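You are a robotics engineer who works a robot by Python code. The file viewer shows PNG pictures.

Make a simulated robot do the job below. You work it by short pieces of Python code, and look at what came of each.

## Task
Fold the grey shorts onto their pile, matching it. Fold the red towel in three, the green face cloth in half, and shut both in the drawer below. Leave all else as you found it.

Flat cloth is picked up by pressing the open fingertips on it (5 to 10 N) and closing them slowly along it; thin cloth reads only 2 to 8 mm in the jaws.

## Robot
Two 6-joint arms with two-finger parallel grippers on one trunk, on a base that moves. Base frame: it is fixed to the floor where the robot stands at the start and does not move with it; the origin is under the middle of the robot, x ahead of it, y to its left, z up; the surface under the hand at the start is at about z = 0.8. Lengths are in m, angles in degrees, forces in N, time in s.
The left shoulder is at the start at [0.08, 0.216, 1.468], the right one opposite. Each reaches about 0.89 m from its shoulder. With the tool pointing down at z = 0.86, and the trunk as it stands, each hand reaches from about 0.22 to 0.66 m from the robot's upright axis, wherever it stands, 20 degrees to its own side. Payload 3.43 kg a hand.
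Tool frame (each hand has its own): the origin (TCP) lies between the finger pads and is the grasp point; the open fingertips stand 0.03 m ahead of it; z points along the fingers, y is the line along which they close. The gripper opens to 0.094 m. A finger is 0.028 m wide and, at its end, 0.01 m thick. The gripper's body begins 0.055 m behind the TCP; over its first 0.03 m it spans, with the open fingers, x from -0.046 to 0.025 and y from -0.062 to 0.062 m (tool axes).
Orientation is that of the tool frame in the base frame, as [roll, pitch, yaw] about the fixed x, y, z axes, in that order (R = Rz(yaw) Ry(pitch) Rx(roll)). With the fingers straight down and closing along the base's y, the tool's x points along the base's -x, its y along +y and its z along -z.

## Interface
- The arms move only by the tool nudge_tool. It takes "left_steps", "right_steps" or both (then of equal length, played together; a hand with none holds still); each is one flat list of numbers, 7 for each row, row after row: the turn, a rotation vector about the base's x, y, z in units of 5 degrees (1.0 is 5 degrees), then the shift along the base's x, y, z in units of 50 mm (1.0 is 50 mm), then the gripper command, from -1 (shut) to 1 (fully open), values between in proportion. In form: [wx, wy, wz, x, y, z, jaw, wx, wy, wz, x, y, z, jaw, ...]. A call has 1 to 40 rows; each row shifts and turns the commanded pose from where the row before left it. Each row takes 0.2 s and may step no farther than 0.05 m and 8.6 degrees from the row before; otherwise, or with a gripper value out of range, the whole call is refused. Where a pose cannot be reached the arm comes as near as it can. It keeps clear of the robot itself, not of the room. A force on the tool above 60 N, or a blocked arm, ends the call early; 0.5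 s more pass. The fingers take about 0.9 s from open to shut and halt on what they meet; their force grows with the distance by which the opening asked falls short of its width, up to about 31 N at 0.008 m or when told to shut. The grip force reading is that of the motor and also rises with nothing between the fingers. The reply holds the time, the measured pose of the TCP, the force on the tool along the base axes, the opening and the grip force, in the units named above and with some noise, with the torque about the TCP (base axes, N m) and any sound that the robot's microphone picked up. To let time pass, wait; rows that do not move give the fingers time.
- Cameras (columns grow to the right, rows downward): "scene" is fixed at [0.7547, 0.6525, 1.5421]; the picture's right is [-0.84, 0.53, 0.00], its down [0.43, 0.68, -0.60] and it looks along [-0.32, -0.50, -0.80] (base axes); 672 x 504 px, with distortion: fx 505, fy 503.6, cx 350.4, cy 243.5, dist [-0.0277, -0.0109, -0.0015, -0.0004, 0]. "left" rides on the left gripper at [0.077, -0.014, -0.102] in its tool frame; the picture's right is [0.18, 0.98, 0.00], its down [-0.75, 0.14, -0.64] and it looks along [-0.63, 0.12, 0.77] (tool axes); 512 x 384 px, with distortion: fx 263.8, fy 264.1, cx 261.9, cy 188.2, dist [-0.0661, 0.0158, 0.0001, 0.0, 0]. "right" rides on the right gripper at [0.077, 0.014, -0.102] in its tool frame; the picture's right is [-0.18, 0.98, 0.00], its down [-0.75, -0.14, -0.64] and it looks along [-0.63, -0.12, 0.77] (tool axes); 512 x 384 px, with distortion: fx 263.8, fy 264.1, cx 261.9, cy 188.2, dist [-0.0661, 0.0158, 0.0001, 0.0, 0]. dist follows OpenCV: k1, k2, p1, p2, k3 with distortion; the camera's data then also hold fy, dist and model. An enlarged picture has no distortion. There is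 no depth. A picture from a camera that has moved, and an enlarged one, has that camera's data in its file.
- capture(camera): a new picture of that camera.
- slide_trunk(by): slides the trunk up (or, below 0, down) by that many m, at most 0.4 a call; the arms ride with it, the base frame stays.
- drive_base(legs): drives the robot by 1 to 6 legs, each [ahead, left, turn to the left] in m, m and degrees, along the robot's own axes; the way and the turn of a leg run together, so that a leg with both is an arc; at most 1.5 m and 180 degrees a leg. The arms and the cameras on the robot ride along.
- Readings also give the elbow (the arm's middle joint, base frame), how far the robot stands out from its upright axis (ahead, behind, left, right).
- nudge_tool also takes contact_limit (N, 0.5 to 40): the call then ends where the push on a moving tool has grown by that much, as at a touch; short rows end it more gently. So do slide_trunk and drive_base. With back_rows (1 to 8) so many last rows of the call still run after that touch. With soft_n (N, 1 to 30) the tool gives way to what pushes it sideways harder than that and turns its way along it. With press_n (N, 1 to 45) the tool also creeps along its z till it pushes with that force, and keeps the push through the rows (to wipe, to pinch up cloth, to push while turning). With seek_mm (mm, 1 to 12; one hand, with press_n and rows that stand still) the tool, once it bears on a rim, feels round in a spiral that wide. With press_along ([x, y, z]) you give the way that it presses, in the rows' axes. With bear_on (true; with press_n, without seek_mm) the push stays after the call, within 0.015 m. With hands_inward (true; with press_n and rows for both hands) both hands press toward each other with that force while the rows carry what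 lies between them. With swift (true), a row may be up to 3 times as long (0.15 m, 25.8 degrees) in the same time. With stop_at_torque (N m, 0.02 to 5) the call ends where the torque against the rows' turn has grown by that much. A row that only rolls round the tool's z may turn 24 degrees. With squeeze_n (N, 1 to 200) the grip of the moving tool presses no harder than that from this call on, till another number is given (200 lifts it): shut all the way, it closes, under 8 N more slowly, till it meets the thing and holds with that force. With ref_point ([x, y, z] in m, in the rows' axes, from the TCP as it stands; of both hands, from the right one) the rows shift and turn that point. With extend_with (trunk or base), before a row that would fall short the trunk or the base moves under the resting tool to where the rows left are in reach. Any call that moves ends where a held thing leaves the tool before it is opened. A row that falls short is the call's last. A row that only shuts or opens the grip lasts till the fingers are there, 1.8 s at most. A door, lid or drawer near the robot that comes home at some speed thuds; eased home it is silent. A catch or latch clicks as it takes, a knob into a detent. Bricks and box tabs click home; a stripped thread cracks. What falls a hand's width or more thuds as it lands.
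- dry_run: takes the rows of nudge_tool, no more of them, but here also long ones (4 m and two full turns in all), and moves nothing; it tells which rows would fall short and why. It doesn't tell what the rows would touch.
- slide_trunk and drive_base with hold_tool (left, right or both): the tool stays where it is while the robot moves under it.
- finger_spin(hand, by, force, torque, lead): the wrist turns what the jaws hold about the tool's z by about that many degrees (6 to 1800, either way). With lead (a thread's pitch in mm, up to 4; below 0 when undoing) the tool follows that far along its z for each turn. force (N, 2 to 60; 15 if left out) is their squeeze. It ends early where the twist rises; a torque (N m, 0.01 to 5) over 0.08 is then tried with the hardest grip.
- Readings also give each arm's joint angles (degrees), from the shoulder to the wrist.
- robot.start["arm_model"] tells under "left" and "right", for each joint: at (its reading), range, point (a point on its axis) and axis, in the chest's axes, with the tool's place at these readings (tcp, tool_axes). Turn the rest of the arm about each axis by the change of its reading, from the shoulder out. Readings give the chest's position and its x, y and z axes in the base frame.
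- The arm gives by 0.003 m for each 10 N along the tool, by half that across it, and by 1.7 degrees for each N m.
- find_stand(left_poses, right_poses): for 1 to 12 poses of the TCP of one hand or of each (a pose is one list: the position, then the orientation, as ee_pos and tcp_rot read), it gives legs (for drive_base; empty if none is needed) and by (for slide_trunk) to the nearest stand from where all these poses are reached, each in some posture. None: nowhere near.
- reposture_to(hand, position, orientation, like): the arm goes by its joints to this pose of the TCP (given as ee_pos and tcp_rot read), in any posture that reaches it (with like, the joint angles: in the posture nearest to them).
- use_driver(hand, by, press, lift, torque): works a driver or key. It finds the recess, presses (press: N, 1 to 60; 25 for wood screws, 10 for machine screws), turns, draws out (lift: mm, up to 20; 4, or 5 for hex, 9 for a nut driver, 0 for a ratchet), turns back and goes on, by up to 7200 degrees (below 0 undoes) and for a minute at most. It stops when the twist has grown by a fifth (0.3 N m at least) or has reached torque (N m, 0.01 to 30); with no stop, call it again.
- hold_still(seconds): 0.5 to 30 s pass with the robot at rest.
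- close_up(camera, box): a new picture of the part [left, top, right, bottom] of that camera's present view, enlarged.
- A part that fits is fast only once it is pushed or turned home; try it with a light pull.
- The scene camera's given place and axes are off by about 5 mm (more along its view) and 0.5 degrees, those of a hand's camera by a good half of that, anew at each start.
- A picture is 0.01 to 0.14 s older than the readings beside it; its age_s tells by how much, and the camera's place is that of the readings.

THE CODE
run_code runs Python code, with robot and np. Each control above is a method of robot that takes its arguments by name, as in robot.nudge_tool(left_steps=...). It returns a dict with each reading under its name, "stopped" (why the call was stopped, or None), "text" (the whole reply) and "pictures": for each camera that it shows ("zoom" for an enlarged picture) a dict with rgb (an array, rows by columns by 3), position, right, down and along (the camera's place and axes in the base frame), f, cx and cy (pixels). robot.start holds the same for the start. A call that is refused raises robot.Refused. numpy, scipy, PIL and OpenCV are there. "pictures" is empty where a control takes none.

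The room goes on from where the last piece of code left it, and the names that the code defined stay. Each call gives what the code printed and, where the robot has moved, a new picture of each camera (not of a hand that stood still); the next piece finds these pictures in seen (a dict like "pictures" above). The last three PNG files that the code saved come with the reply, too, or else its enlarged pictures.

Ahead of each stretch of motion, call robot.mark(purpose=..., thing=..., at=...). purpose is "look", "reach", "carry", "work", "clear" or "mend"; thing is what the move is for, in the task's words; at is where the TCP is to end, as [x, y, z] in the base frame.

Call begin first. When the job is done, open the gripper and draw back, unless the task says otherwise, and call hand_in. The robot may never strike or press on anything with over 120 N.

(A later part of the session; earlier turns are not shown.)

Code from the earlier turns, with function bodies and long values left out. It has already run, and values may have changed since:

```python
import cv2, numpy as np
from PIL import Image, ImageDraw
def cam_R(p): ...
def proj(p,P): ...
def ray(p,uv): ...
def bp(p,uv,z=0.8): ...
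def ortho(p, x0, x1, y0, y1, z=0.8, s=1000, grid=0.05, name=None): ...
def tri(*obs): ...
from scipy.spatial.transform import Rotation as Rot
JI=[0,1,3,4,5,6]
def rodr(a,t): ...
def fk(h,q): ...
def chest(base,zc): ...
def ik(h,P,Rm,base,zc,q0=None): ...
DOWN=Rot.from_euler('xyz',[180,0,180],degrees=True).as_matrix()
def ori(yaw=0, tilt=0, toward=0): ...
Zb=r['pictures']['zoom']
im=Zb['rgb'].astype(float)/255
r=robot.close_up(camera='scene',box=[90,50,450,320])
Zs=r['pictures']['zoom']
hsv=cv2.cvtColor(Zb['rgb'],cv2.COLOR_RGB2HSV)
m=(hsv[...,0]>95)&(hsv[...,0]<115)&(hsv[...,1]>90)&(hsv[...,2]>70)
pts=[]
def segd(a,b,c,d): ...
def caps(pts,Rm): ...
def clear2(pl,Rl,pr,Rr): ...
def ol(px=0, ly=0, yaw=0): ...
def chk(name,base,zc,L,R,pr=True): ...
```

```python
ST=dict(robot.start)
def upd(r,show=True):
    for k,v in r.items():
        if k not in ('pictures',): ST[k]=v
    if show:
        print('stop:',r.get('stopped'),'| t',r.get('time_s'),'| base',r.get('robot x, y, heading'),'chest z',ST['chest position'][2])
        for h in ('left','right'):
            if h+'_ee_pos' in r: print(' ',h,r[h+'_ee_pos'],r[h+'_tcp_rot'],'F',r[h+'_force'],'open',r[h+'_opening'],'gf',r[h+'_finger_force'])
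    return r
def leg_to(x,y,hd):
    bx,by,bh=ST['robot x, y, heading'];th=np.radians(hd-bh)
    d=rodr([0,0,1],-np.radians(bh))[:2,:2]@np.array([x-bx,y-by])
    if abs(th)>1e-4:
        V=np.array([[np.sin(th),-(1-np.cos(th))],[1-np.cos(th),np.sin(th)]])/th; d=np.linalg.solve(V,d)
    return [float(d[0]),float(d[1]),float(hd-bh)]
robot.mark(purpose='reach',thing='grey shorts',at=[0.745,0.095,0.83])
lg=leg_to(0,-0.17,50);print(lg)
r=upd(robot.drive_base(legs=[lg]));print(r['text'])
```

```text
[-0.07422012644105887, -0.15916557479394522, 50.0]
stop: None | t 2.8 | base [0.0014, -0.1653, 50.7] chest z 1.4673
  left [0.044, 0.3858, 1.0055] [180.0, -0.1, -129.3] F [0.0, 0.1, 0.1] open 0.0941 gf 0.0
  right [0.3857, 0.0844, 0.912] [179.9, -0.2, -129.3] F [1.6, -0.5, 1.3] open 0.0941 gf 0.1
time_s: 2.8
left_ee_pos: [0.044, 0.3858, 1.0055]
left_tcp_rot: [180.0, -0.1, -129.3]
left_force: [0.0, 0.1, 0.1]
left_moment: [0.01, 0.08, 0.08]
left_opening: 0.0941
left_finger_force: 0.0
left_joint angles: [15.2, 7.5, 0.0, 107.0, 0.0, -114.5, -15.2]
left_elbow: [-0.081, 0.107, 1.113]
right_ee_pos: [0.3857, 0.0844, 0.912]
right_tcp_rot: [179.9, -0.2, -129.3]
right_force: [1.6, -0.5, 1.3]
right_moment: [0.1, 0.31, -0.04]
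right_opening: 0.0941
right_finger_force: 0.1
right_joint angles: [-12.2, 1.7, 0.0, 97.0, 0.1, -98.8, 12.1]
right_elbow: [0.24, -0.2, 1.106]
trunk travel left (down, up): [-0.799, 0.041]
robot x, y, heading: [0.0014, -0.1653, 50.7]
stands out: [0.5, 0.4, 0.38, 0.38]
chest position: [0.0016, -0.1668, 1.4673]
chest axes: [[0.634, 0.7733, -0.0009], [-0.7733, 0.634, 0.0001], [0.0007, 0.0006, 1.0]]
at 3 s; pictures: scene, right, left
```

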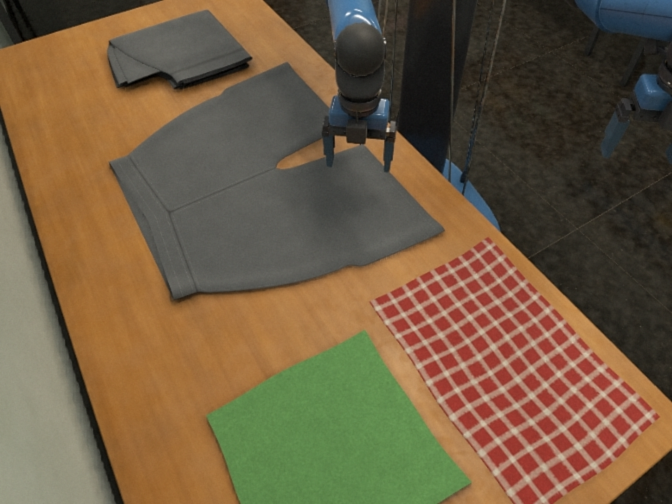

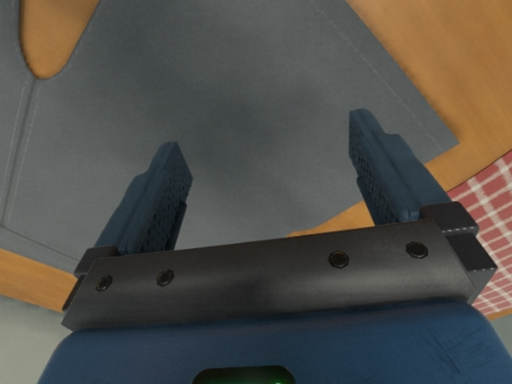

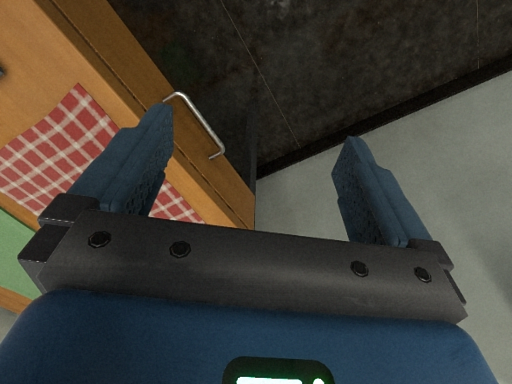

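```python
L1=seen['left'];R1=seen['right'];S1=seen['scene']
r=robot.close_up(camera='left',box=[0,0,300,240]);Zd=r['pictures']['zoom']
im=Zd['rgb'].astype(float)/255
Image.fromarray(cv2.resize((np.clip(im*1.3,0,1)**0.6*255).astype(np.uint8),None,fx=2,fy=2,interpolation=cv2.INTER_CUBIC)).save('zd.png')
def planex(p,x,y0,y1,z0,z1,s=1500,name=None,gain=True):
    H=int((z1-z0)*s);W=int((y1-y0)*s)
    Zz,Y=np.meshgrid(z1-(np.arange(H)+.5)/s,y1-(np.arange(W)+.5)/s,indexing='ij')
    uv=proj(p,np.stack([np.full_like(Y,x),Y,Zz],-1)).astype(np.float32)
    im=cv2.remap(p['rgb'],uv[...,0],uv[...,1],cv2.INTER_CUBIC)
    if gain: im=(np.clip(im/255*1.3,0,1)**0.6*255).astype(np.uint8)
    for z in np.arange(np.ceil(z0/.05)*.05,z1,.05):
        rr=int((z1-z)*s);cv2.line(im,(0,rr),(15,rr),(255,255,255),1);cv2.putText(im,'%.2f'%z,(2,rr-2),0,0.4,(0,255,255),1)
    for y in np.arange(np.ceil(y0/.05)*.05,y1,.05):
        c=int((y1-y)*s);cv2.line(im,(c,0),(c,H),(200,200,200),1);cv2.putText(im,'%.2f'%y,(c+2,12),0,0.35,(0,255,255),1)
    if name: Image.fromarray(im).save(name)
planex(L1,0.22,0.1,0.85,0.55,0.85,name='o1.png')
print('wall foot',bp(L1,(260,178),0).round(3),bp(L1,(505,68),0).round(3),bp(L1,(380,112),0).round(3))
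ortho(R1,0.25,0.82,-0.2,0.4,z=0.80,s=1300,grid=0.05,name='o2.png')
print('hem corner',bp(R1,(459,143),0.802).round(4),bp(S1,(444,230),0.802).round(4),tri((R1,(459,143)),(S1,(444,230))))
```

```text
wall foot [0.426 1.064 0.   ] [-0.742  1.046  0.   ] [-0.226  0.995  0.   ]
hem corner [0.2986 0.2539 0.802 ] [0.2953 0.2534 0.802 ] (array([0.2975, 0.2538, 0.803 ]), array([0.0013, 0.0013]))
at 3 s; pictures: zd.png, o1.png, o2.png
```

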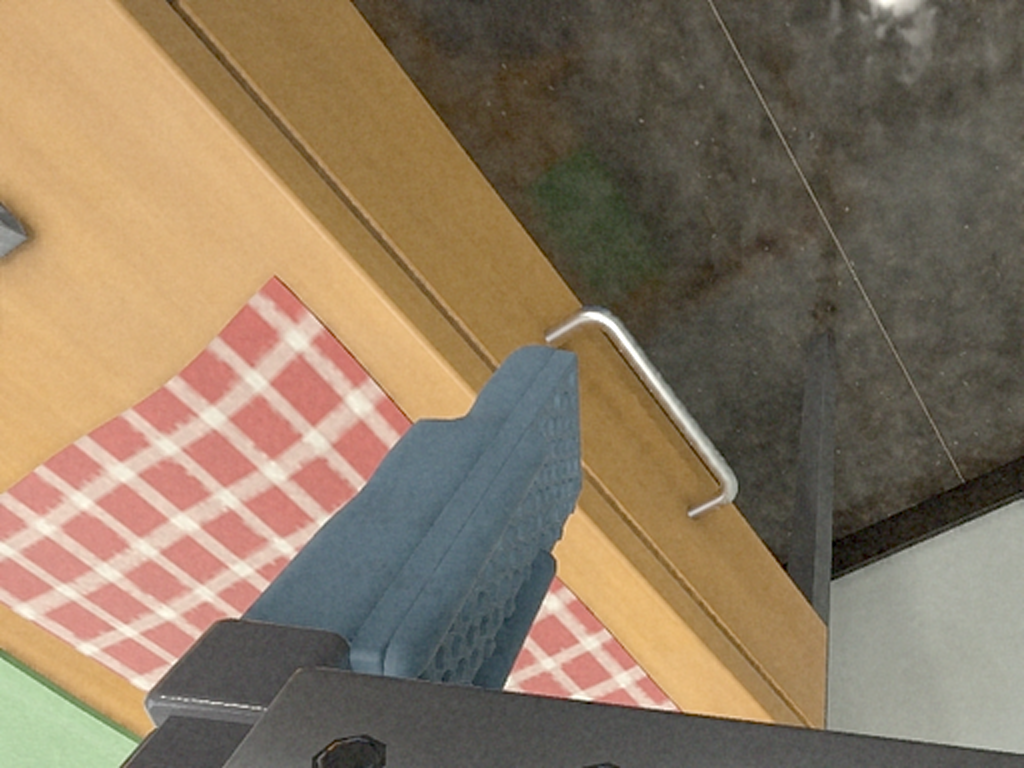

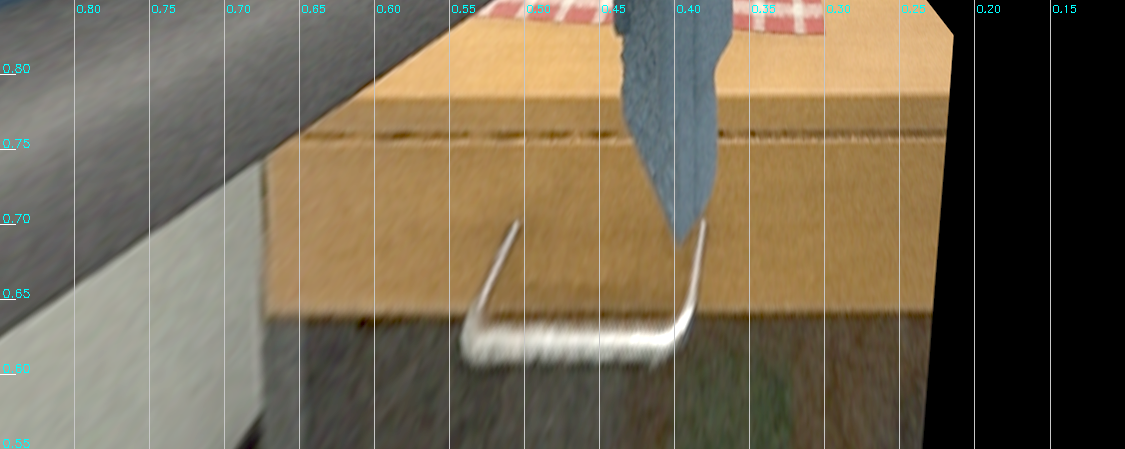

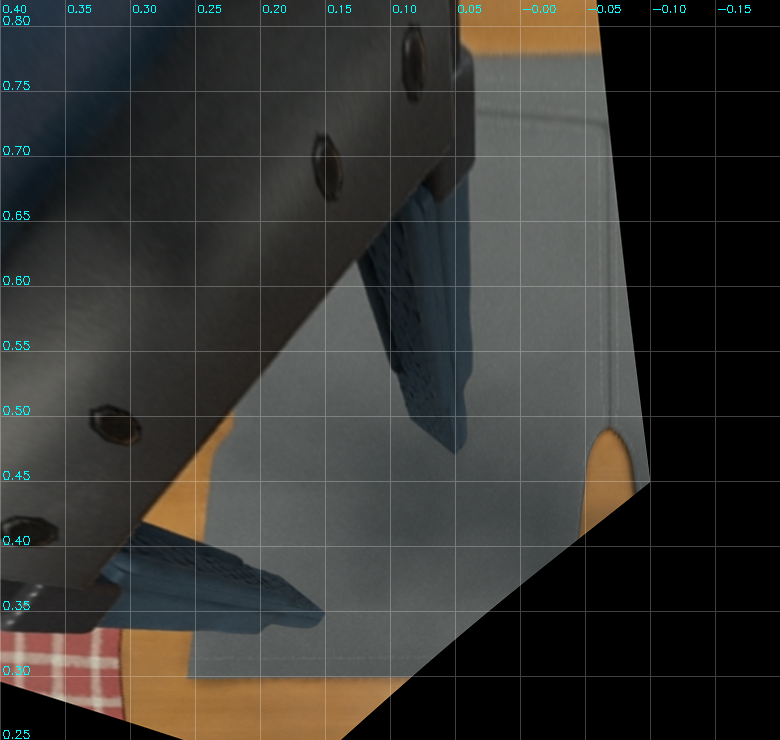

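```python
from scipy.interpolate import PchipInterpolator, CubicSpline
from scipy.spatial.transform import Slerp
def pose(h): return np.array(ST[h+'_ee_pos'],float),Rot.from_euler('xyz',ST[h+'_tcp_rot'],degrees=True).as_matrix()
JAW={'left':1.0,'right':1.0}
jw=lambda w: float(np.clip(w/0.047-1,-1,1))
def traj(h,keys,n,start=None,ease=True,ts=None):
    # keys: list of (pos,R,jaw); returns n rows
    p0,R0=pose(h) if start is None else start[:2]
    j0=JAW[h] if start is None else start[2]
    P=np.array([p0]+[k[0] for k in keys],float);Rs=[R0]+[k[1] for k in keys];J=[j0]+[k[2] for k in keys]
    if ts is None:
        d=np.linalg.norm(np.diff(P,axis=0),axis=1)+np.array([0.15*np.linalg.norm(Rot.from_matrix(Rs[i+1]@Rs[i].T).as_rotvec()) for i in range(len(keys))])+1e-4
        ts=np.r_[0,np.cumsum(d)]/d.sum()
    else: ts=np.r_[0,ts]
    u=np.arange(1,n+1)/n
    if ease: u=0.45*u+0.55*(0.5-0.5*np.cos(np.pi*u))
    u=np.clip(u,0,ts[-1])
    pp=PchipInterpolator(ts,P)(u);rr=Slerp(ts,Rot.from_matrix(np.array(Rs)))(u).as_matrix();jj=np.interp(u,ts,J)
    rows=[];p,R=p0,R0
    for a,b,c in zip(pp,rr,jj):
        rows+=list(np.degrees(Rot.from_matrix(b@R.T).as_rotvec())/5)+list((a-p)/0.05)+[float(np.clip(c,-1,1))];p,R=a,b
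    return [float(x) for x in rows],list(zip(pp,rr))
def okrows(rows,v,w):
    a=np.array(rows).reshape(-1,7);return np.linalg.norm(a[:,3:6],axis=1).max()*0.05<=v+1e-9 and np.linalg.norm(a[:,:3],axis=1).max()*5<=w+1e-9
def plan(L=None,R=None,v=0.04,w=8.0,n=None,tl=None,tr=None,ease=True):
    for m in range(n or 2,41):
        kw={};tj={}
        if L: kw['left_steps'],tj['left']=traj('left',L,m,ts=tl,ease=ease)
        if R: kw['right_steps'],tj['right']=traj('right',R,m,ts=tr,ease=ease)
        if all(okrows(x,v,w) for x in kw.values()): return kw,tj
    raise ValueError('too long')
def dry(L=None,R=None,**k):
    kw,tj=plan(L,R,**k);r=robot.dry_run(**kw);print(len(list(kw.values())[0])//7,'rows:',r['text']);return r
def go(L=None,R=None,opts={},show=True,**k):
    kw,tj=plan(L,R,**k);r=robot.nudge_tool(**kw,**opts)
    for h in ('left','right'):
        if h+'_steps' in kw: JAW[h]=kw[h+'_steps'][-1]
    return upd(r,show)
TF=15
Lh=[([0.325,0.218,0.99],ol(),jw(0.055))];Rh=[([0.748,0.090,0.99],ol(TF),jw(0.055))]
dry(Lh,Rh)
A=(0.0014,-0.165,50.7)
for tf in (10,15,20): chk('K0',A,1.337,([0.325,0.22,0.83],ol()),([0.748,0.09,0.826],ol(tf)))
for ride in (0.36,0.38):
  B=(0,-0.165-ride,50.7)
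  chk('K1',A,1.337,([0.35,0.12,0.97],ol(18)),([0.74,-0.10,0.925],ol(20,30)))
  chk('K2',B,1.337,([0.35,0.12-ride,0.97],ol(18)),([0.74,-0.10,0.925],ol(20,30)))
  chk('K3',B,1.337,([0.325,-0.33,0.84],ol(5,15)),([0.745,-0.225,0.835],ol(15,35)))
```

```text
13 rows: every row is in reach
K0     eL 0.000 eR 0.000 clr 0.217 [ -28.   20.   81.    0. -101.  -23.] [ 17.  46.  36.  -6. -74.  35.] elb z 1.01 1.11
K0     eL 0.000 eR 0.000 clr 0.209 [ -28.   20.   81.    0. -101.  -23.] [ 16.  41.  44.  -9. -73.  36.] elb z 1.01 1.09
K0     eL 0.000 eR 0.000 clr 0.202 [ -28.   20.   81.    0. -101.  -23.] [ 15.  38.  49. -12. -71.  38.] elb z 1.01 1.07
K1     eL 0.000 eR 0.000 clr 0.227 [ -39.   16.  111.    4. -110.  -10.] [ 45.  18.  95.  26. -88.  16.] elb z 1.00 1.00
K2     eL 0.000 eR 0.000 clr 0.088 [ -39.   16.  111.    4. -110.  -10.] [  9.  46.  47.   8. -58.  45.] elb z 1.00 1.11
K3     eL 0.000 eR 0.000 clr 0.034 [ -58.   12.   93.  -16. -102.    3.] [ 22.  33.  54.  25. -57.  25.] elb z 0.99 1.05
K1     eL 0.000 eR 0.000 clr 0.227 [ -39.   16.  111.    4. -110.  -10.] [ 45.  18.  95.  26. -88.  16.] elb z 1.00 1.00
K2     eL 0.000 eR 0.000 clr 0.084 [ -39.   16.  111.    4. -110.  -10.] [  8.  50.  38.   8. -54.  46.] elb z 1.00 1.14
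K3     eL 0.000 eR 0.000 clr 0.045 [ -56.   12.   94.  -16. -101.    1.] [ 20.  35.  50.  25. -55.  27.] elb z 0.99 1.06
at 3 s; pictures: scene
```

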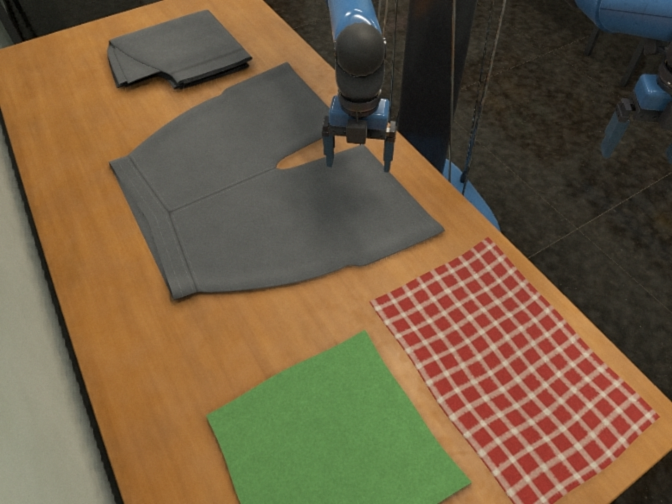

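```python
TF=10
robot.mark(purpose='reach',thing='grey shorts',at=[0.747,0.092,0.865])
go([([0.325,0.218,0.995],ol(),jw(0.055))],[([0.747,0.092,0.995],ol(TF),jw(0.055))])
upd(robot.slide_trunk(by=-0.13))
for h in ('left','right'):
    p=robot.capture(camera=h)['pictures'][h]
    c=ST[h+'_ee_pos']
    ortho(p,c[0]-0.07,c[0]+0.1,c[1]-0.1,c[1]+0.1,z=0.803,s=3000,grid=0.02,name='o_%s.png'%h)
```

```text
stop: None | t 6.0 | base [0.0014, -0.1655, 50.7] chest z 1.4673
  left [0.3248, 0.2172, 0.9954] [179.9, 0.0, 180.0] F [0.1, -0.5, 0.5] open 0.055 gf 0.0
  right [0.7463, 0.091, 0.9958] [-180.0, 10.3, 179.9] F [2.8, 0.5, -0.3] open 0.0564 gf 0.1
stop: None | t 8.2 | base [0.0014, -0.1655, 50.7] chest z 1.3378
  left [0.3245, 0.2172, 0.866] [179.9, 0.0, 180.0] F [0.3, 0.6, -0.6] open 0.055 gf 0.1
  right [0.7469, 0.0913, 0.8661] [-180.0, 10.3, 180.0] F [0.4, 0.5, -1.1] open 0.0564 gf 0.1
at 8 s; pictures: scene, right, left, o_left.png, o_right.png
```

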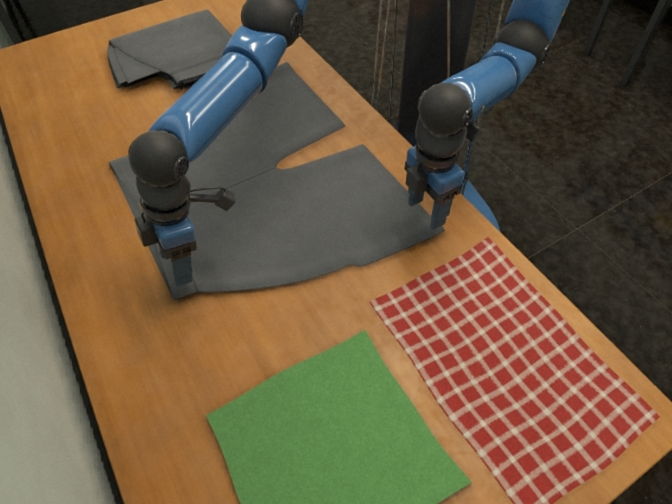

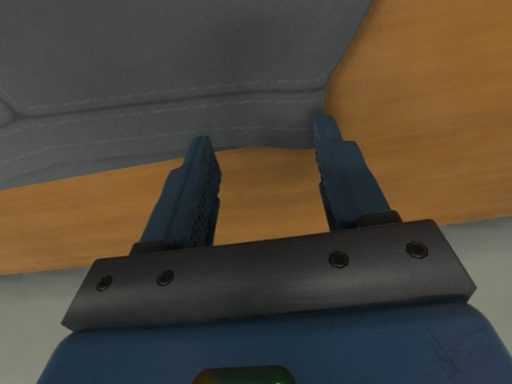

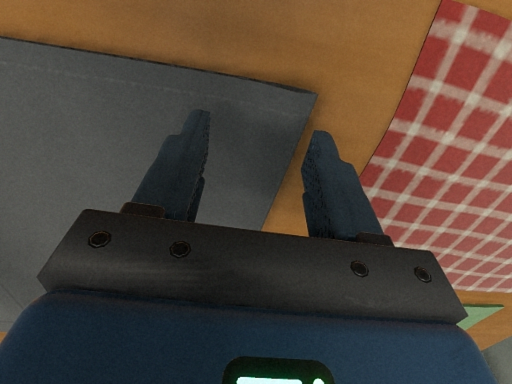

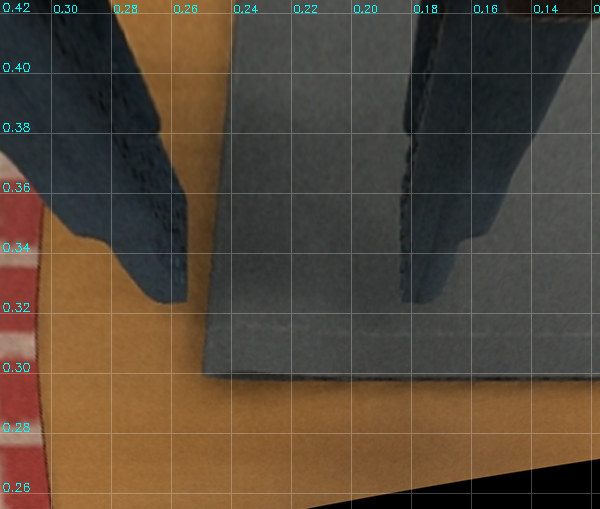

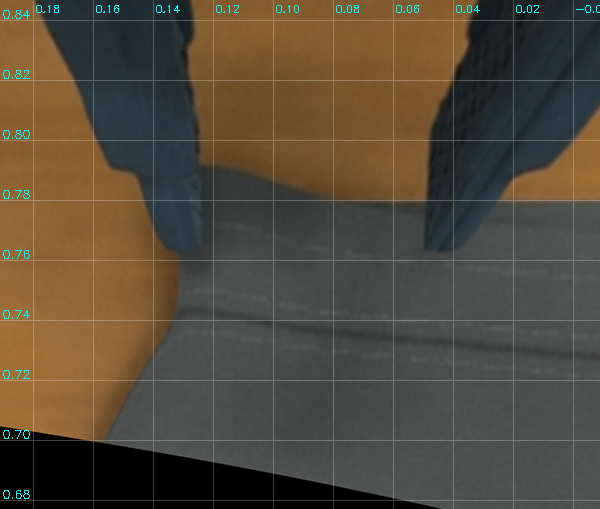

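```python
robot.mark(purpose='reach',thing='grey shorts',at=[0.748,0.091,0.832])
go([([0.323,0.210,0.838],ol(),jw(0.055))],[([0.748,0.091,0.840],ol(TF),jw(0.055))],n=3)
def still(hs,n,j=None):
    kw={}
    for h in hs:
        js=np.full(n,JAW[h]) if j is None else np.linspace(JAW[h],j,n+1)[1:]
        kw[h+'_steps']=[float(x) for a in js for x in [0,0,0,0,0,0,a]];JAW[h]=float(js[-1])
    return kw
r=upd(robot.nudge_tool(**still(['left','right'],6),press_n=7,press_along=[0,0,-1]));print(r['text'][:1500])
```

```text
stop: None | t 9.3 | base [0.0014, -0.1655, 50.7] chest z 1.3378
  left [0.3225, 0.2101, 0.8368] [-180.0, -0.1, 180.0] F [0.5, 0.9, 1.4] open 0.055 gf 0.0
  right [0.7479, 0.0908, 0.839] [179.8, 9.8, 180.0] F [1.9, -0.5, 2.0] open 0.0564 gf 0.1
stop: None | t 10.7 | base [0.0014, -0.1655, 50.7] chest z 1.3379
  left [0.3228, 0.2102, 0.8324] [-180.0, 0.1, 180.0] F [-1.0, 0.5, 6.0] open 0.0547 gf 0.1
  right [0.7474, 0.091, 0.8346] [179.8, 9.8, 180.0] F [0.3, 0.0, 6.2] open 0.0542 gf 0.1
time_s: 10.7
left_ee_pos: [0.3228, 0.2102, 0.8324]
left_tcp_rot: [-180.0, 0.1, 180.0]
left_force: [-1.0, 0.5, 6.0]
left_mean force: [-0.32, 0.59, 2.53]
left_moment: [-0.16, -0.15, 0.1]
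left_opening: 0.0547
left_finger_force: 0.1
left_joint angles: [-28.4, 19.4, 0.0, 82.3, 0.0, -101.7, -22.2]
left_elbow: [0.028, 0.09, 1.009]
right_ee_pos: [0.7474, 0.091, 0.8346]
right_tcp_rot: [179.8, 9.8, 180.0]
right_force: [0.3, 0.0, 6.2]
right_mean force: [1.1, 0.03, 2.88]
right_moment: [0.07, 0.16, 0.01]
right_opening: 0.0542
right_finger_force: 0.1
right_joint angles: [16.7, 46.0, 0.0, 36.7, -5.5, -74.6, 35.1]
right_elbow: [0.456, -0.083, 1.113]
left joints allow a turn about the tool's z of: [150.0, -190.0]
right joints allow a turn about the tool's z of: [130.0, -200.0]
trunk travel left (down, up): [-0.669, 0.171]
robot x, y, heading: [0.0014, -0.1655, 50.7]
stands out: [0.72, 0.4, 0.38, 0.46]
chest position: [-0.0003, -0.1684, 1.3379]
chest axes: [[0.634, 0.7734, 0.0008], [-0.7734, 0.634, -0.0003], [-0.0008, -0.0004, 1.0]]
at 11 s; pictures: scene, right, left
```

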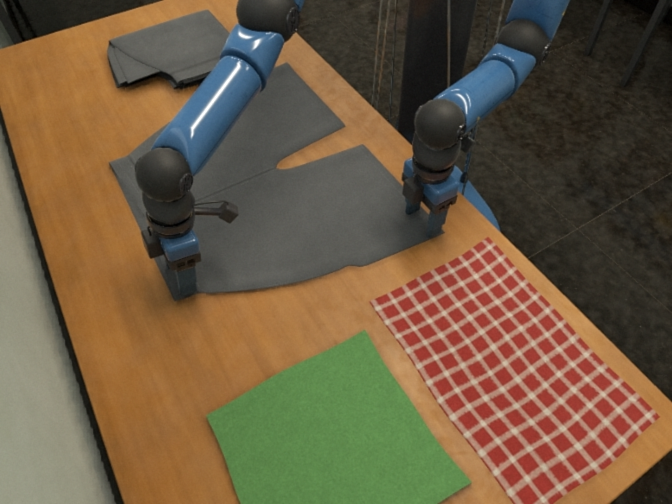

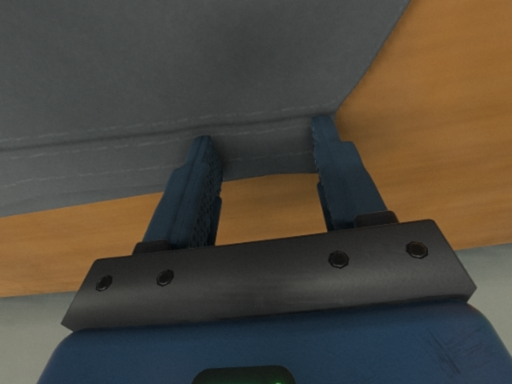

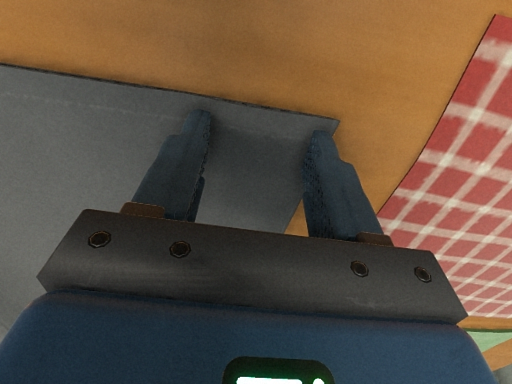

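```python
def pinch(hs,n=8,f=7):
    a=still(hs,n,-1);b=still(hs,2)
    return upd(robot.nudge_tool(**{k:a[k]+b[k] for k in a},press_n=f,press_along=[0,0,-1]))
robot.mark(purpose='work',thing='grey shorts',at=[0.748,0.091,0.833])
r=pinch(['left','right'])
for h,b in (('left',[170,50,350,185]),('right',[170,60,350,195])):
    Image.fromarray((np.clip(robot.close_up(camera=h,box=b)['pictures']['zoom']['rgb']/255*1.5,0,1)**0.7*255).astype(np.uint8)).save('z_%s.png'%h)
```

```text
stop: None | t 19.3 | base [0.0014, -0.1655, 50.7] chest z 1.3378
  left [0.3233, 0.2095, 0.8328] [180.0, 0.2, -179.9] F [1.4, 0.8, 5.3] open 0.0108 gf 29.8
  right [0.7471, 0.091, 0.8348] [179.8, 9.7, -179.9] F [0.5, 1.1, 7.1] open 0.0079 gf 5.7
at 19 s; pictures: scene, right, left, z_left.png, z_right.png
```

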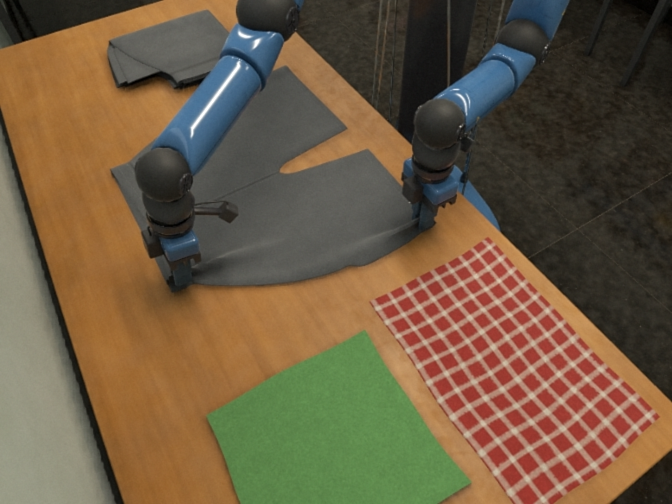

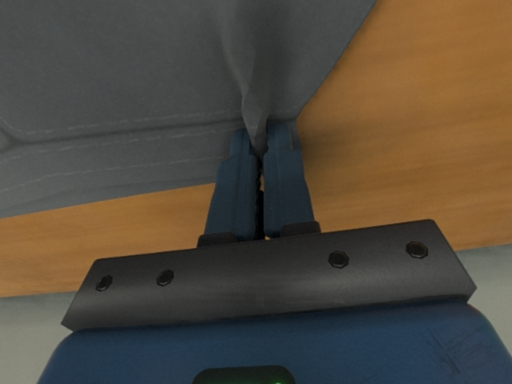

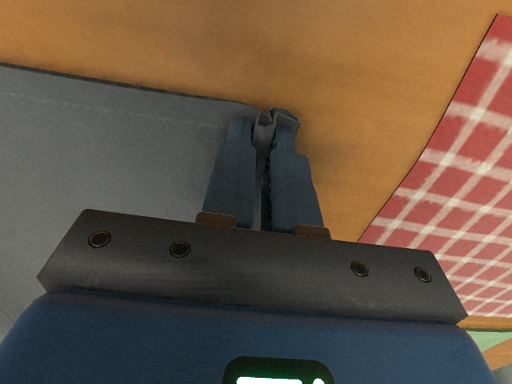

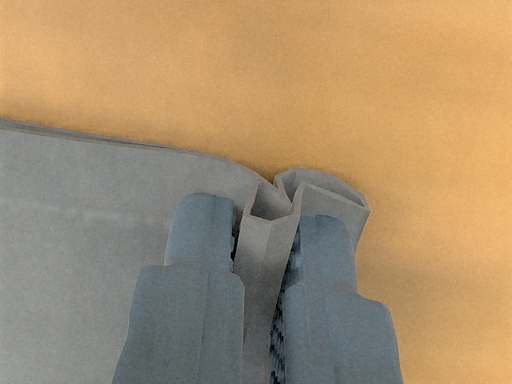

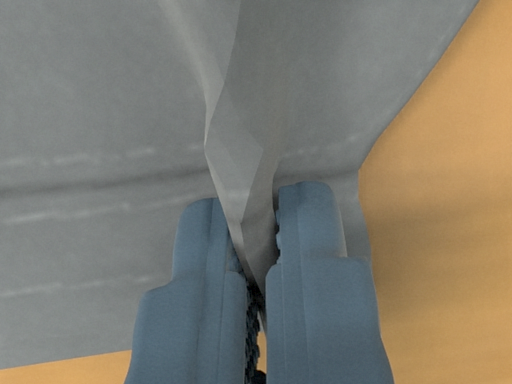

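```python
r=robot.close_up(camera='scene',box=[90,50,450,320]); Zs=r['pictures']['zoom']
print({k:v for k,v in r.items() if k not in('pictures','text')})
ortho(Zs,0.25,0.82,-0.45,0.32,z=0.802,s=1500,grid=0.05,name='o1.png')
upd(robot.hold_still(seconds=0.5));
```

```text
{'stopped': None, '1.85 times; it has an f, cx and cy of its own': ''}
stop: None | t 19.9 | base [0.0014, -0.1655, 50.7] chest z 1.3378
  left [0.3232, 0.2095, 0.8328] [180.0, 0.2, -179.9] F [1.5, 0.7, 6.1] open 0.011 gf 30.0
  right [0.7471, 0.091, 0.8348] [179.9, 9.7, -179.9] F [0.6, 1.2, 6.7] open 0.0079 gf 5.6
at 20 s; pictures: scene, o1.png
```

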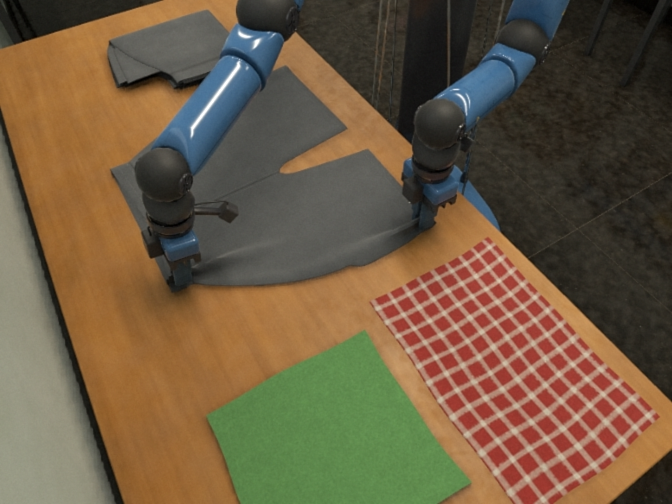

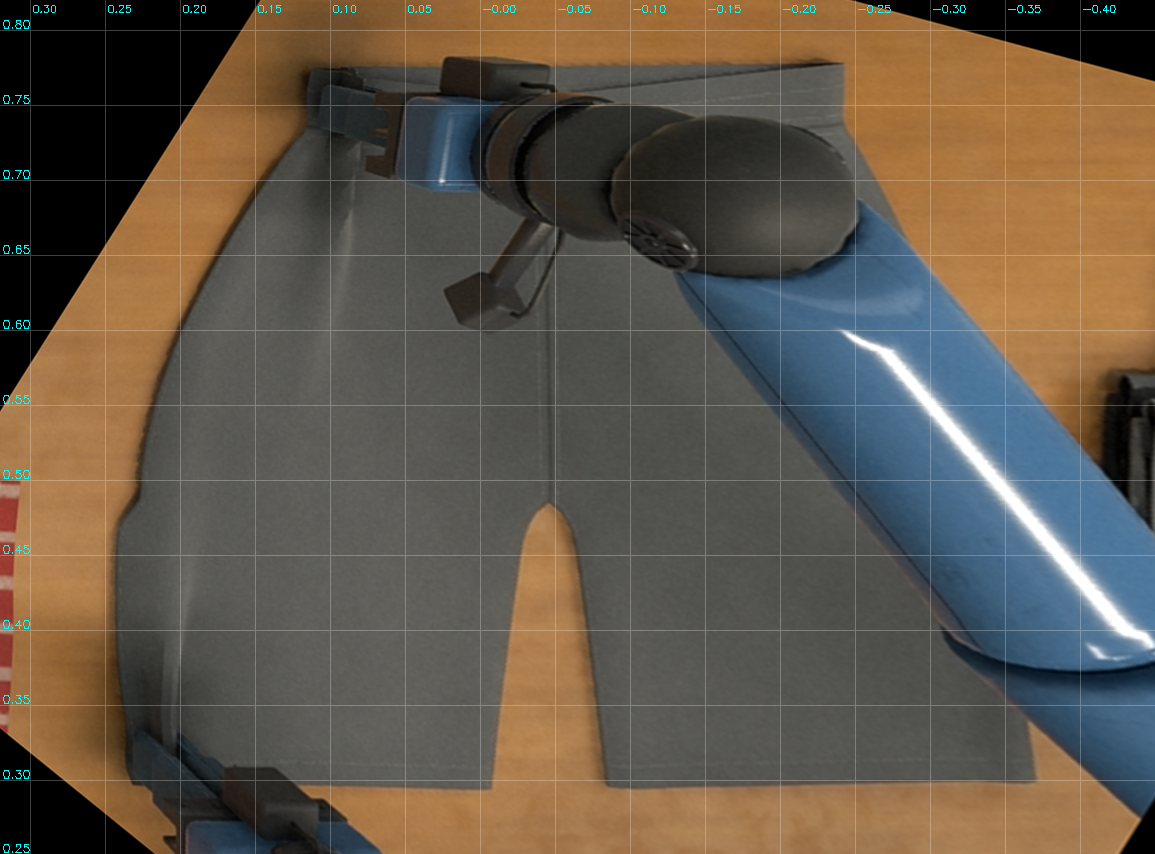

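```python
r=upd(robot.nudge_tool(right_steps=[0,0,0,0,0,0,-1]));print(r['text'][:900])
```

```text
stop: None | t 20.2 | base [0.0014, -0.1655, 50.7] chest z 1.3378
  left [0.3232, 0.2094, 0.8328] [180.0, 0.2, -179.9] F [1.5, 0.8, 6.0] open 0.011 gf 29.8
  right [0.7471, 0.091, 0.8348] [179.9, 9.7, -179.9] F [0.6, 1.2, 6.7] open 0.0079 gf 5.5
time_s: 20.2
left_ee_pos: [0.3232, 0.2094, 0.8328]
left_tcp_rot: [180.0, 0.2, -179.9]
left_force: [1.5, 0.8, 6.0]
left_mean force: [1.48, 0.71, 6.08]
left_moment: [-0.27, -0.12, 0.08]
left_opening: 0.011
left_finger_force: 29.8
left_joint angles: [-28.4, 19.5, 0.0, 82.3, 0.0, -101.7, -22.1]
left_elbow: [0.029, 0.09, 1.009]
right_ee_pos: [0.7471, 0.091, 0.8348]
right_tcp_rot: [179.9, 9.7, -179.9]
right_force: [0.6, 1.2, 6.7]
right_mean force: [0.56, 1.19, 6.79]
right_moment: [-0.28, 0.3, 0.04]
right_opening: 0.0079
right_finger_force: 5.5
right_joint angles: [16.7, 46.2, 0.0, 36.3, -5.5, -74.6, 35.0]
right_elbow: [0.456, -0.082, 1.114]
right joints allow a turn about the tool's z of: [130.0, -200.0]
trunk travel left (down, up): [-0.669, 0.171]
robot x, y, heading: [0.0014, -0.1655, 50.7]
stands out: [0.72, 0.4, 0.38, 0.46]
chest position: [-0.0005, -0.1689, 1.3378]
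chest axes: [[0.634, 0
at 20 s; pictures: scene
```

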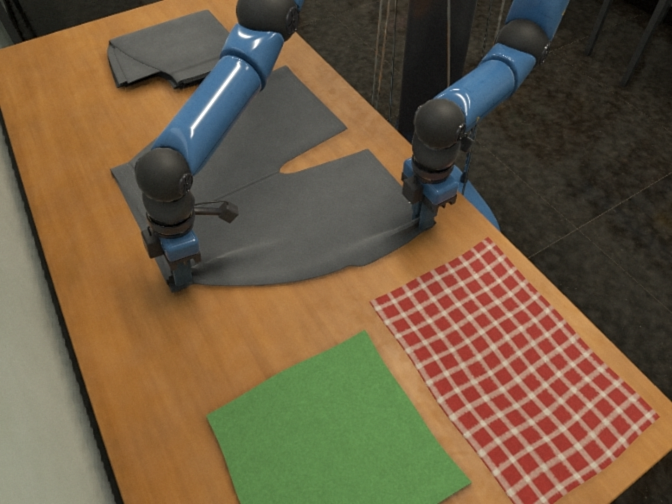

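```python
def T(tip,R,j=-1): return (np.array(tip,float)-0.03*R[:,2],R,j)
def tip(h):
    p,R=pose(h);return p+0.03*R[:,2]
Lk=[T([0.330,0.190,0.865],ol(6)),T([0.348,0.125,0.94],ol(18))]
Rk=[T([0.752,0.068,0.848],ol(11,5)),T([0.750,0.010,0.895],ol(14,17)),T([0.746,-0.055,0.912],ol(18,30))]
A=(0.0014,-0.1655,50.7);B=(0.0014,-0.505,50.7)
chk('K1',A,1.338,Lk[-1][:2],Rk[-1][:2])
chk('K2',B,1.338,(Lk[-1][0]-[0,0.34,0],Lk[-1][1]),Rk[-1][:2])
chk('K3',B,1.338,T([0.323,-0.303,0.818],ol(3,15))[:2],T([0.752,-0.178,0.822],ol(12,35))[:2])
d=dry(Lk,Rk,v=0.025)
if 'every row' in d['text']:
    robot.mark(purpose='work',thing='grey shorts',at=list(map(float,Rk[-1][0])))
    r=go(Lk,Rk,v=0.025,opts=dict(squeeze_n=30))
```

```text
K1     eL 0.000 eR 0.000 clr 0.226 [ -37.   15.  113.    4. -110.  -11.] [ 41.  19.  95.  25. -89.  19.] elb z 1.00 1.01
K2     eL 0.000 eR 0.000 clr 0.099 [ -37.   15.  113.    4. -110.  -11.] [  8.  48.  45.  10. -60.  45.] elb z 1.00 1.12
K3     eL 0.000 eR 0.000 clr 0.034 [ -58.   12.   94.  -16. -105.    3.] [ 22.  35.  52.  27. -60.  25.] elb z 0.99 1.06
11 rows: every row is in reach
stop: None | t 22.9 | base [0.0014, -0.1655, 50.7] chest z 1.3378
  left [0.3382, 0.125, 0.9648] [180.0, 18.0, 179.9] F [1.4, 1.4, 0.4] open 0.0103 gf 28.5
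  right [0.7367, -0.0699, 0.9322] [148.9, 15.7, 170.5] F [2.3, 2.3, -3.0] open 0.007 gf 3.3
at 23 s; pictures: scene, right, left
```

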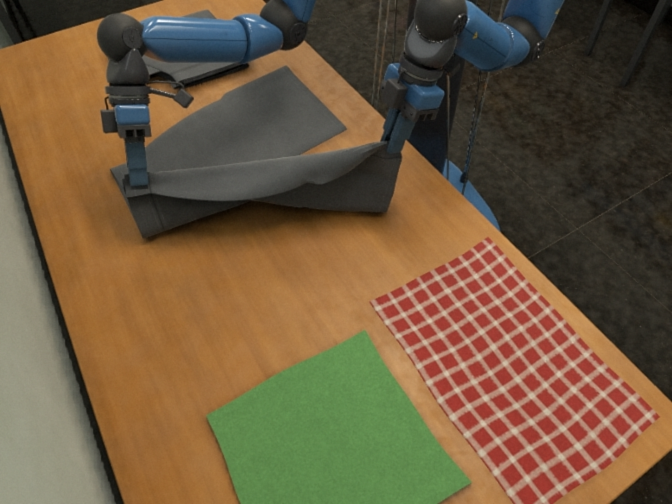

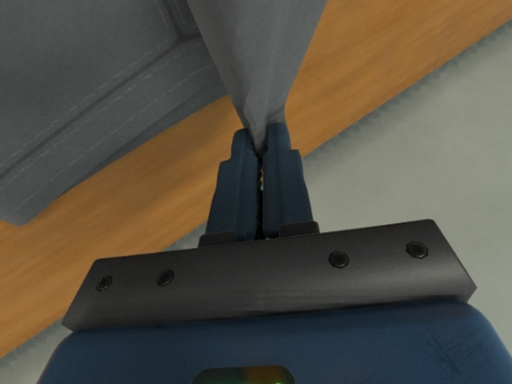

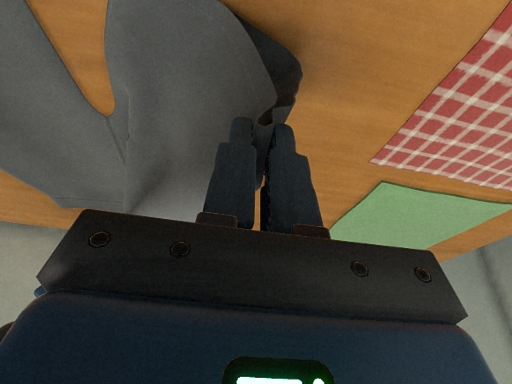

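```python
robot.mark(purpose='work',thing='grey shorts',at=[0.338,-0.215,0.965])
r=upd(robot.drive_base(legs=[leg_to(0.0,-0.505,50.7)],hold_tool='right'));print(r['text'][:200])
```

```text
stop: None | t 30.7 | base [0.0016, -0.5069, 50.8] chest z 1.3378
  left [0.3394, -0.2137, 0.9646] [-180.0, 18.0, -179.9] F [2.6, 1.2, 1.8] open 0.0103 gf 28.4
  right [0.7385, -0.0683, 0.9317] [148.8, 15.7, 170.6] F [3.2, -1.4, -0.6] open 0.0072 gf 2.7
time_s: 30.7
left_ee_pos: [0.3394, -0.2137, 0.9646]
left_tcp_rot: [-180.0, 18.0, -179.9]
left_force: [2.6, 1.2, 1.8]
left_moment: [-0.04, 0.23, -0.02]
left_opening: 0.0103
left_finger_force: 28.4
left
at 31 s; pictures: scene, left
```

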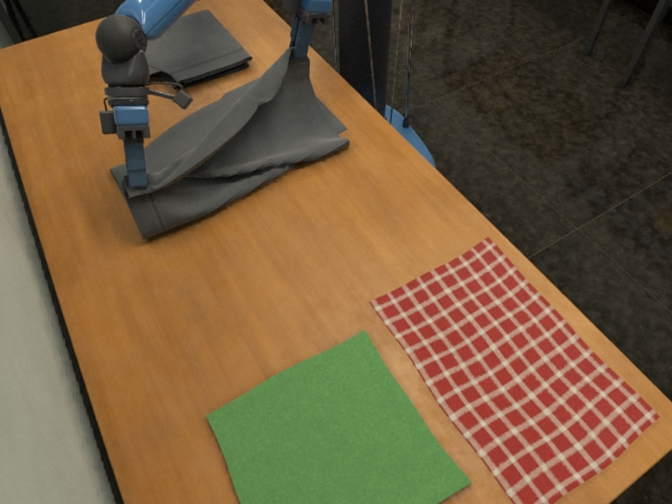

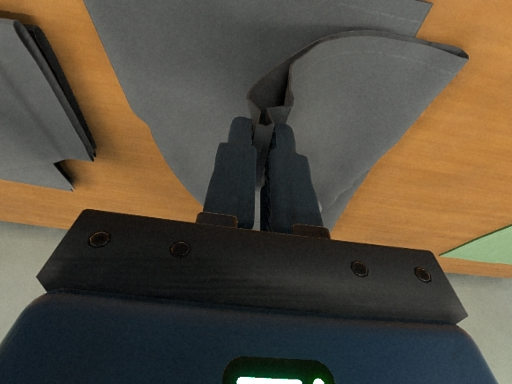

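```python
def bright(im,g=1.4,gam=0.75): return (np.clip(im/255*g,0,1)**gam*255).astype(np.uint8)
def zoom(cam,box,name,k=1.5):
    p=robot.close_up(camera=cam,box=box)['pictures']['zoom']
    Image.fromarray(cv2.resize(bright(p['rgb']),None,fx=k,fy=k,interpolation=cv2.INTER_CUBIC)).save(name);return p
Zs=zoom('scene',[100,40,370,245],'z1.png')
ortho(Zs,0.25,0.82,-0.45,0.1,z=0.802,s=1500,grid=0.05,name='o1.png')
zoom('right',[0,0,512,384],'z2.png')
Lk=[T([0.333,-0.275,0.885],ol(10,7)),T([0.323,-0.305,0.818],ol(3,15))]
Rk=[T([0.750,-0.135,0.880],ol(15,33)),T([0.752,-0.180,0.822],ol(12,35))]
dry(Lk,Rk,v=0.02);
```

```text
10 rows: left hand would fall short: row 9, 10 (row 9: the arm would meet the robot's body; short by 0.007 m and 1.0 degrees; no clear posture reaches the last pose from here; it does with the base -0.1 m ahead and 0.0 to the left; it does with the tool turned by [-15.0, 0.0, -1.0] degrees about the base axes; with extend_with the robot looks for a place from which the rows are in reach)
at 31 s; pictures: scene, z1.png, o1.png, z2.png
```

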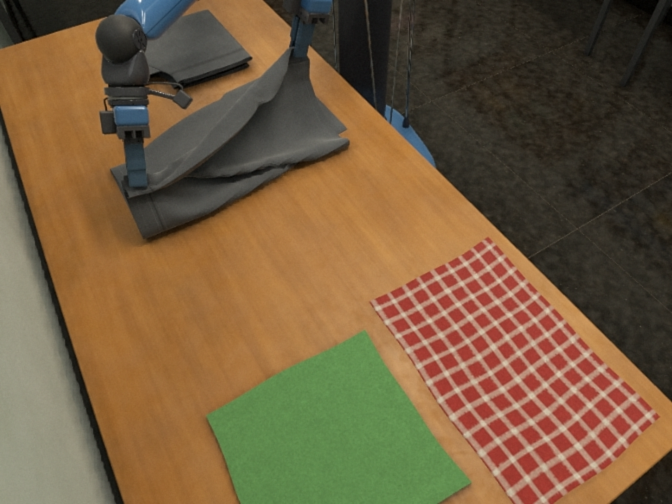

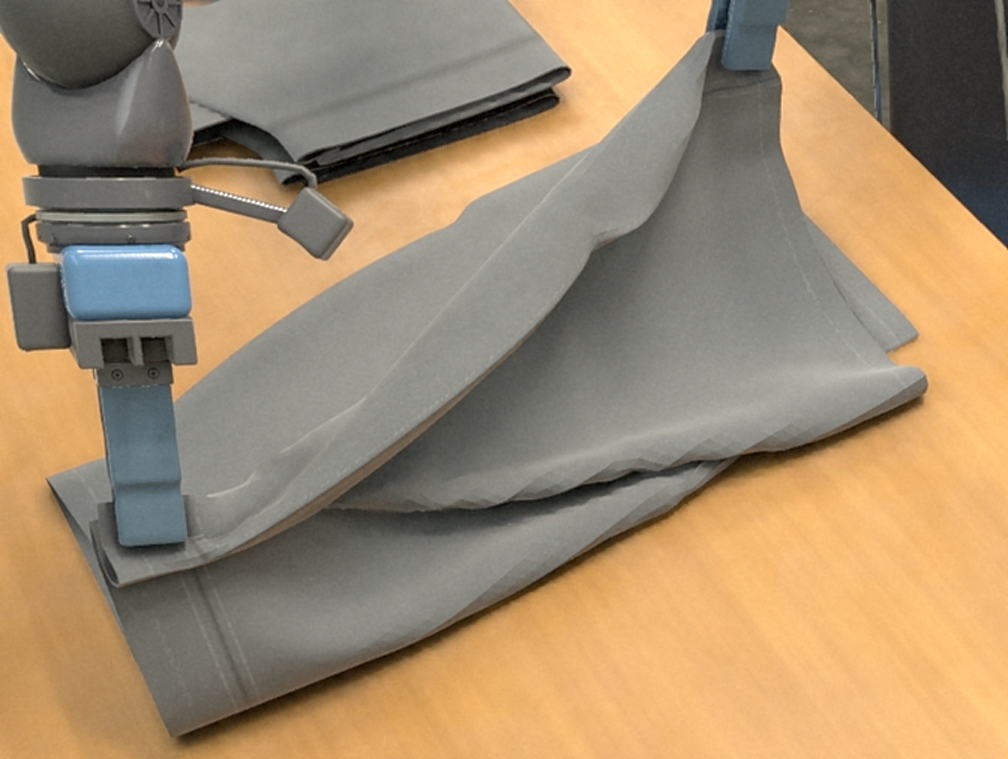

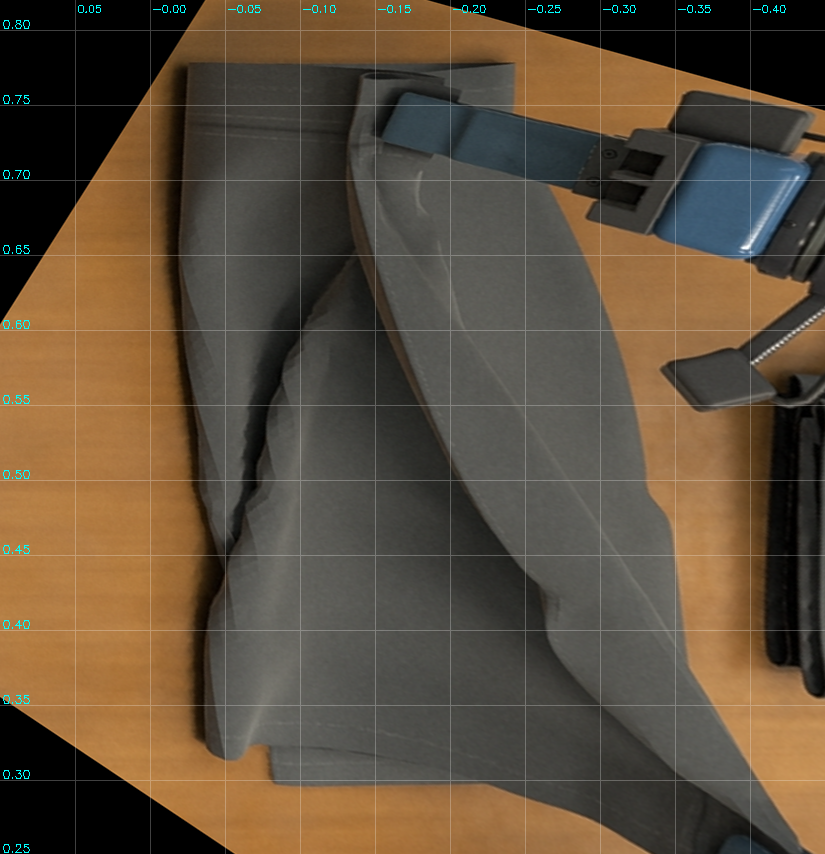

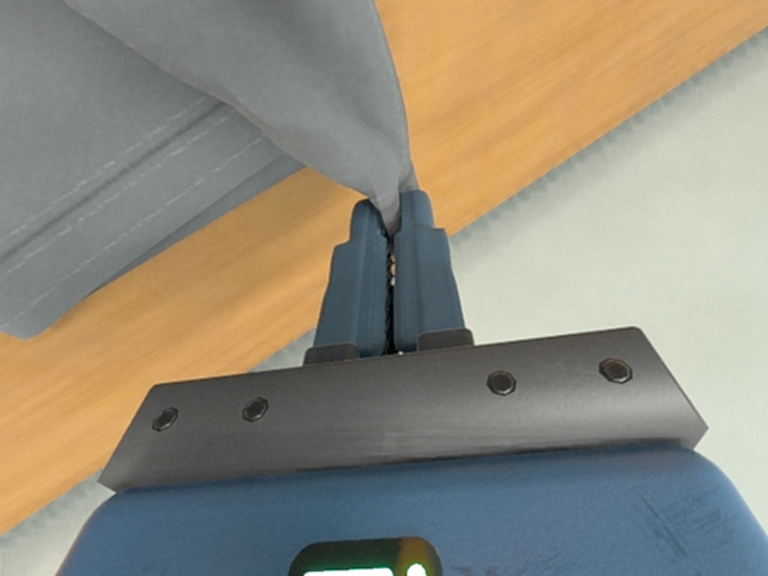

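```python
def short(L=None,R=None,**k):
    kw,tj=plan(L,R,**k);t=robot.dry_run(**kw)['text'];return t[:150]
for px,ly,yaw in [(3,0,0),(3,8,0),(-10,15,0),(-10,25,0),(10,10,0),(3,15,-25),(3,15,25)]:
    Lk=[T([0.333,-0.275,0.885],ol((18+px)/2,ly/2,yaw/2)),T([0.323,-0.305,0.818],ol(px,ly,yaw))]
    print(px,ly,yaw,short(Lk,Rk,v=0.02))
Lk=[T([0.333,-0.275,0.885],ol(10,7)),T([0.323,-0.305,0.818],ol(3,15))]
print('left only',short(Lk,None,v=0.02))
Rk2=[T([0.750,-0.135,0.880],ol(8,33)),T([0.752,-0.180,0.822],ol(0,35))]
print('right no tilt',short(Lk,Rk2,v=0.02))
```

```text
3 0 0 every row is in reach
3 8 0 every row is in reach
-10 15 0 left hand would fall short: row 10 (row 10: the arm would meet the robot's body; short by 0.007 m and 1.0 degrees; no clear posture reaches the last p
-10 25 0 left hand would fall short: row 8, 9, 10, 11 (row 8: the arm would meet the robot's body; short by 0.015 m and 4.0 degrees; no clear posture reaches t
10 10 0 every row is in reach
3 15 -25 left hand would fall short: row 9, 10 (row 9: the arm would meet the robot's body; short by 0.007 m and 1.0 degrees; no clear posture reaches the last
3 15 25 left hand would fall short: row 9, 10 (row 9: the arm would meet the robot's body; short by 0.008 m and 2.0 degrees; no clear posture reaches the last
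left only left hand would fall short: row 9, 10 (row 9: the arm would meet the robot's body; short by 0.007 m and 1.0 degrees; no clear posture reaches the last
right no tilt left hand would fall short: row 9, 10 (row 9: the arm would meet the robot's body; short by 0.007 m and 1.0 degrees; no clear posture reaches the last
at 31 s; pictures: scene
```

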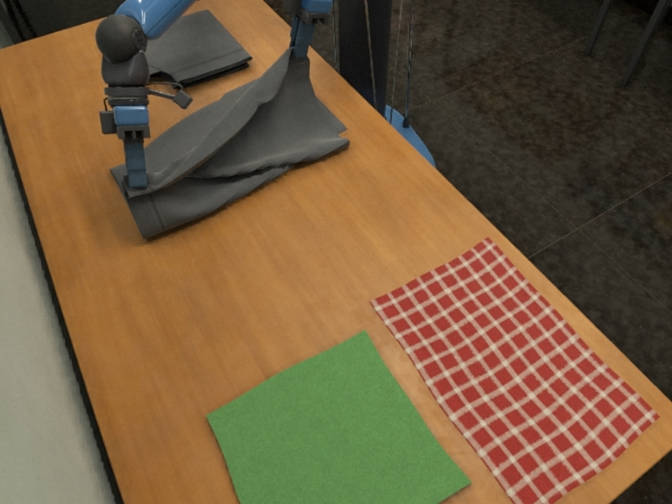

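```python
Lk=[T([0.333,-0.275,0.885],ol(12,5)),T([0.323,-0.305,0.820],ol(6,8))]
Rk=[T([0.750,-0.138,0.880],ol(15,40)),T([0.752,-0.182,0.828],ol(10,50))]
s=short(Lk,Rk,v=0.02);print(s)
if 'every' in s:
    robot.mark(purpose='work',thing='grey shorts',at=list(map(float,Lk[-1][0])))
    go(Lk,Rk,v=0.02)
    Zs=zoom('scene',[100,40,370,245],'z1.png')
    ortho(Zs,0.25,0.82,-0.45,0.1,z=0.806,s=1500,grid=0.05,name='o1.png')
```

```text
every row is in reach
stop: None | t 33.7 | base [0.0016, -0.5067, 50.8] chest z 1.3378
  left [0.3199, -0.3089, 0.8493] [171.9, 6.1, 179.2] F [2.5, 0.9, 0.9] open 0.0103 gf 28.0
  right [0.7469, -0.2052, 0.8467] [129.5, 6.7, 172.2] F [4.1, 0.8, -1.0] open 0.0072 gf 3.5
at 34 s; pictures: scene, right, left, z1.png, o1.png
```

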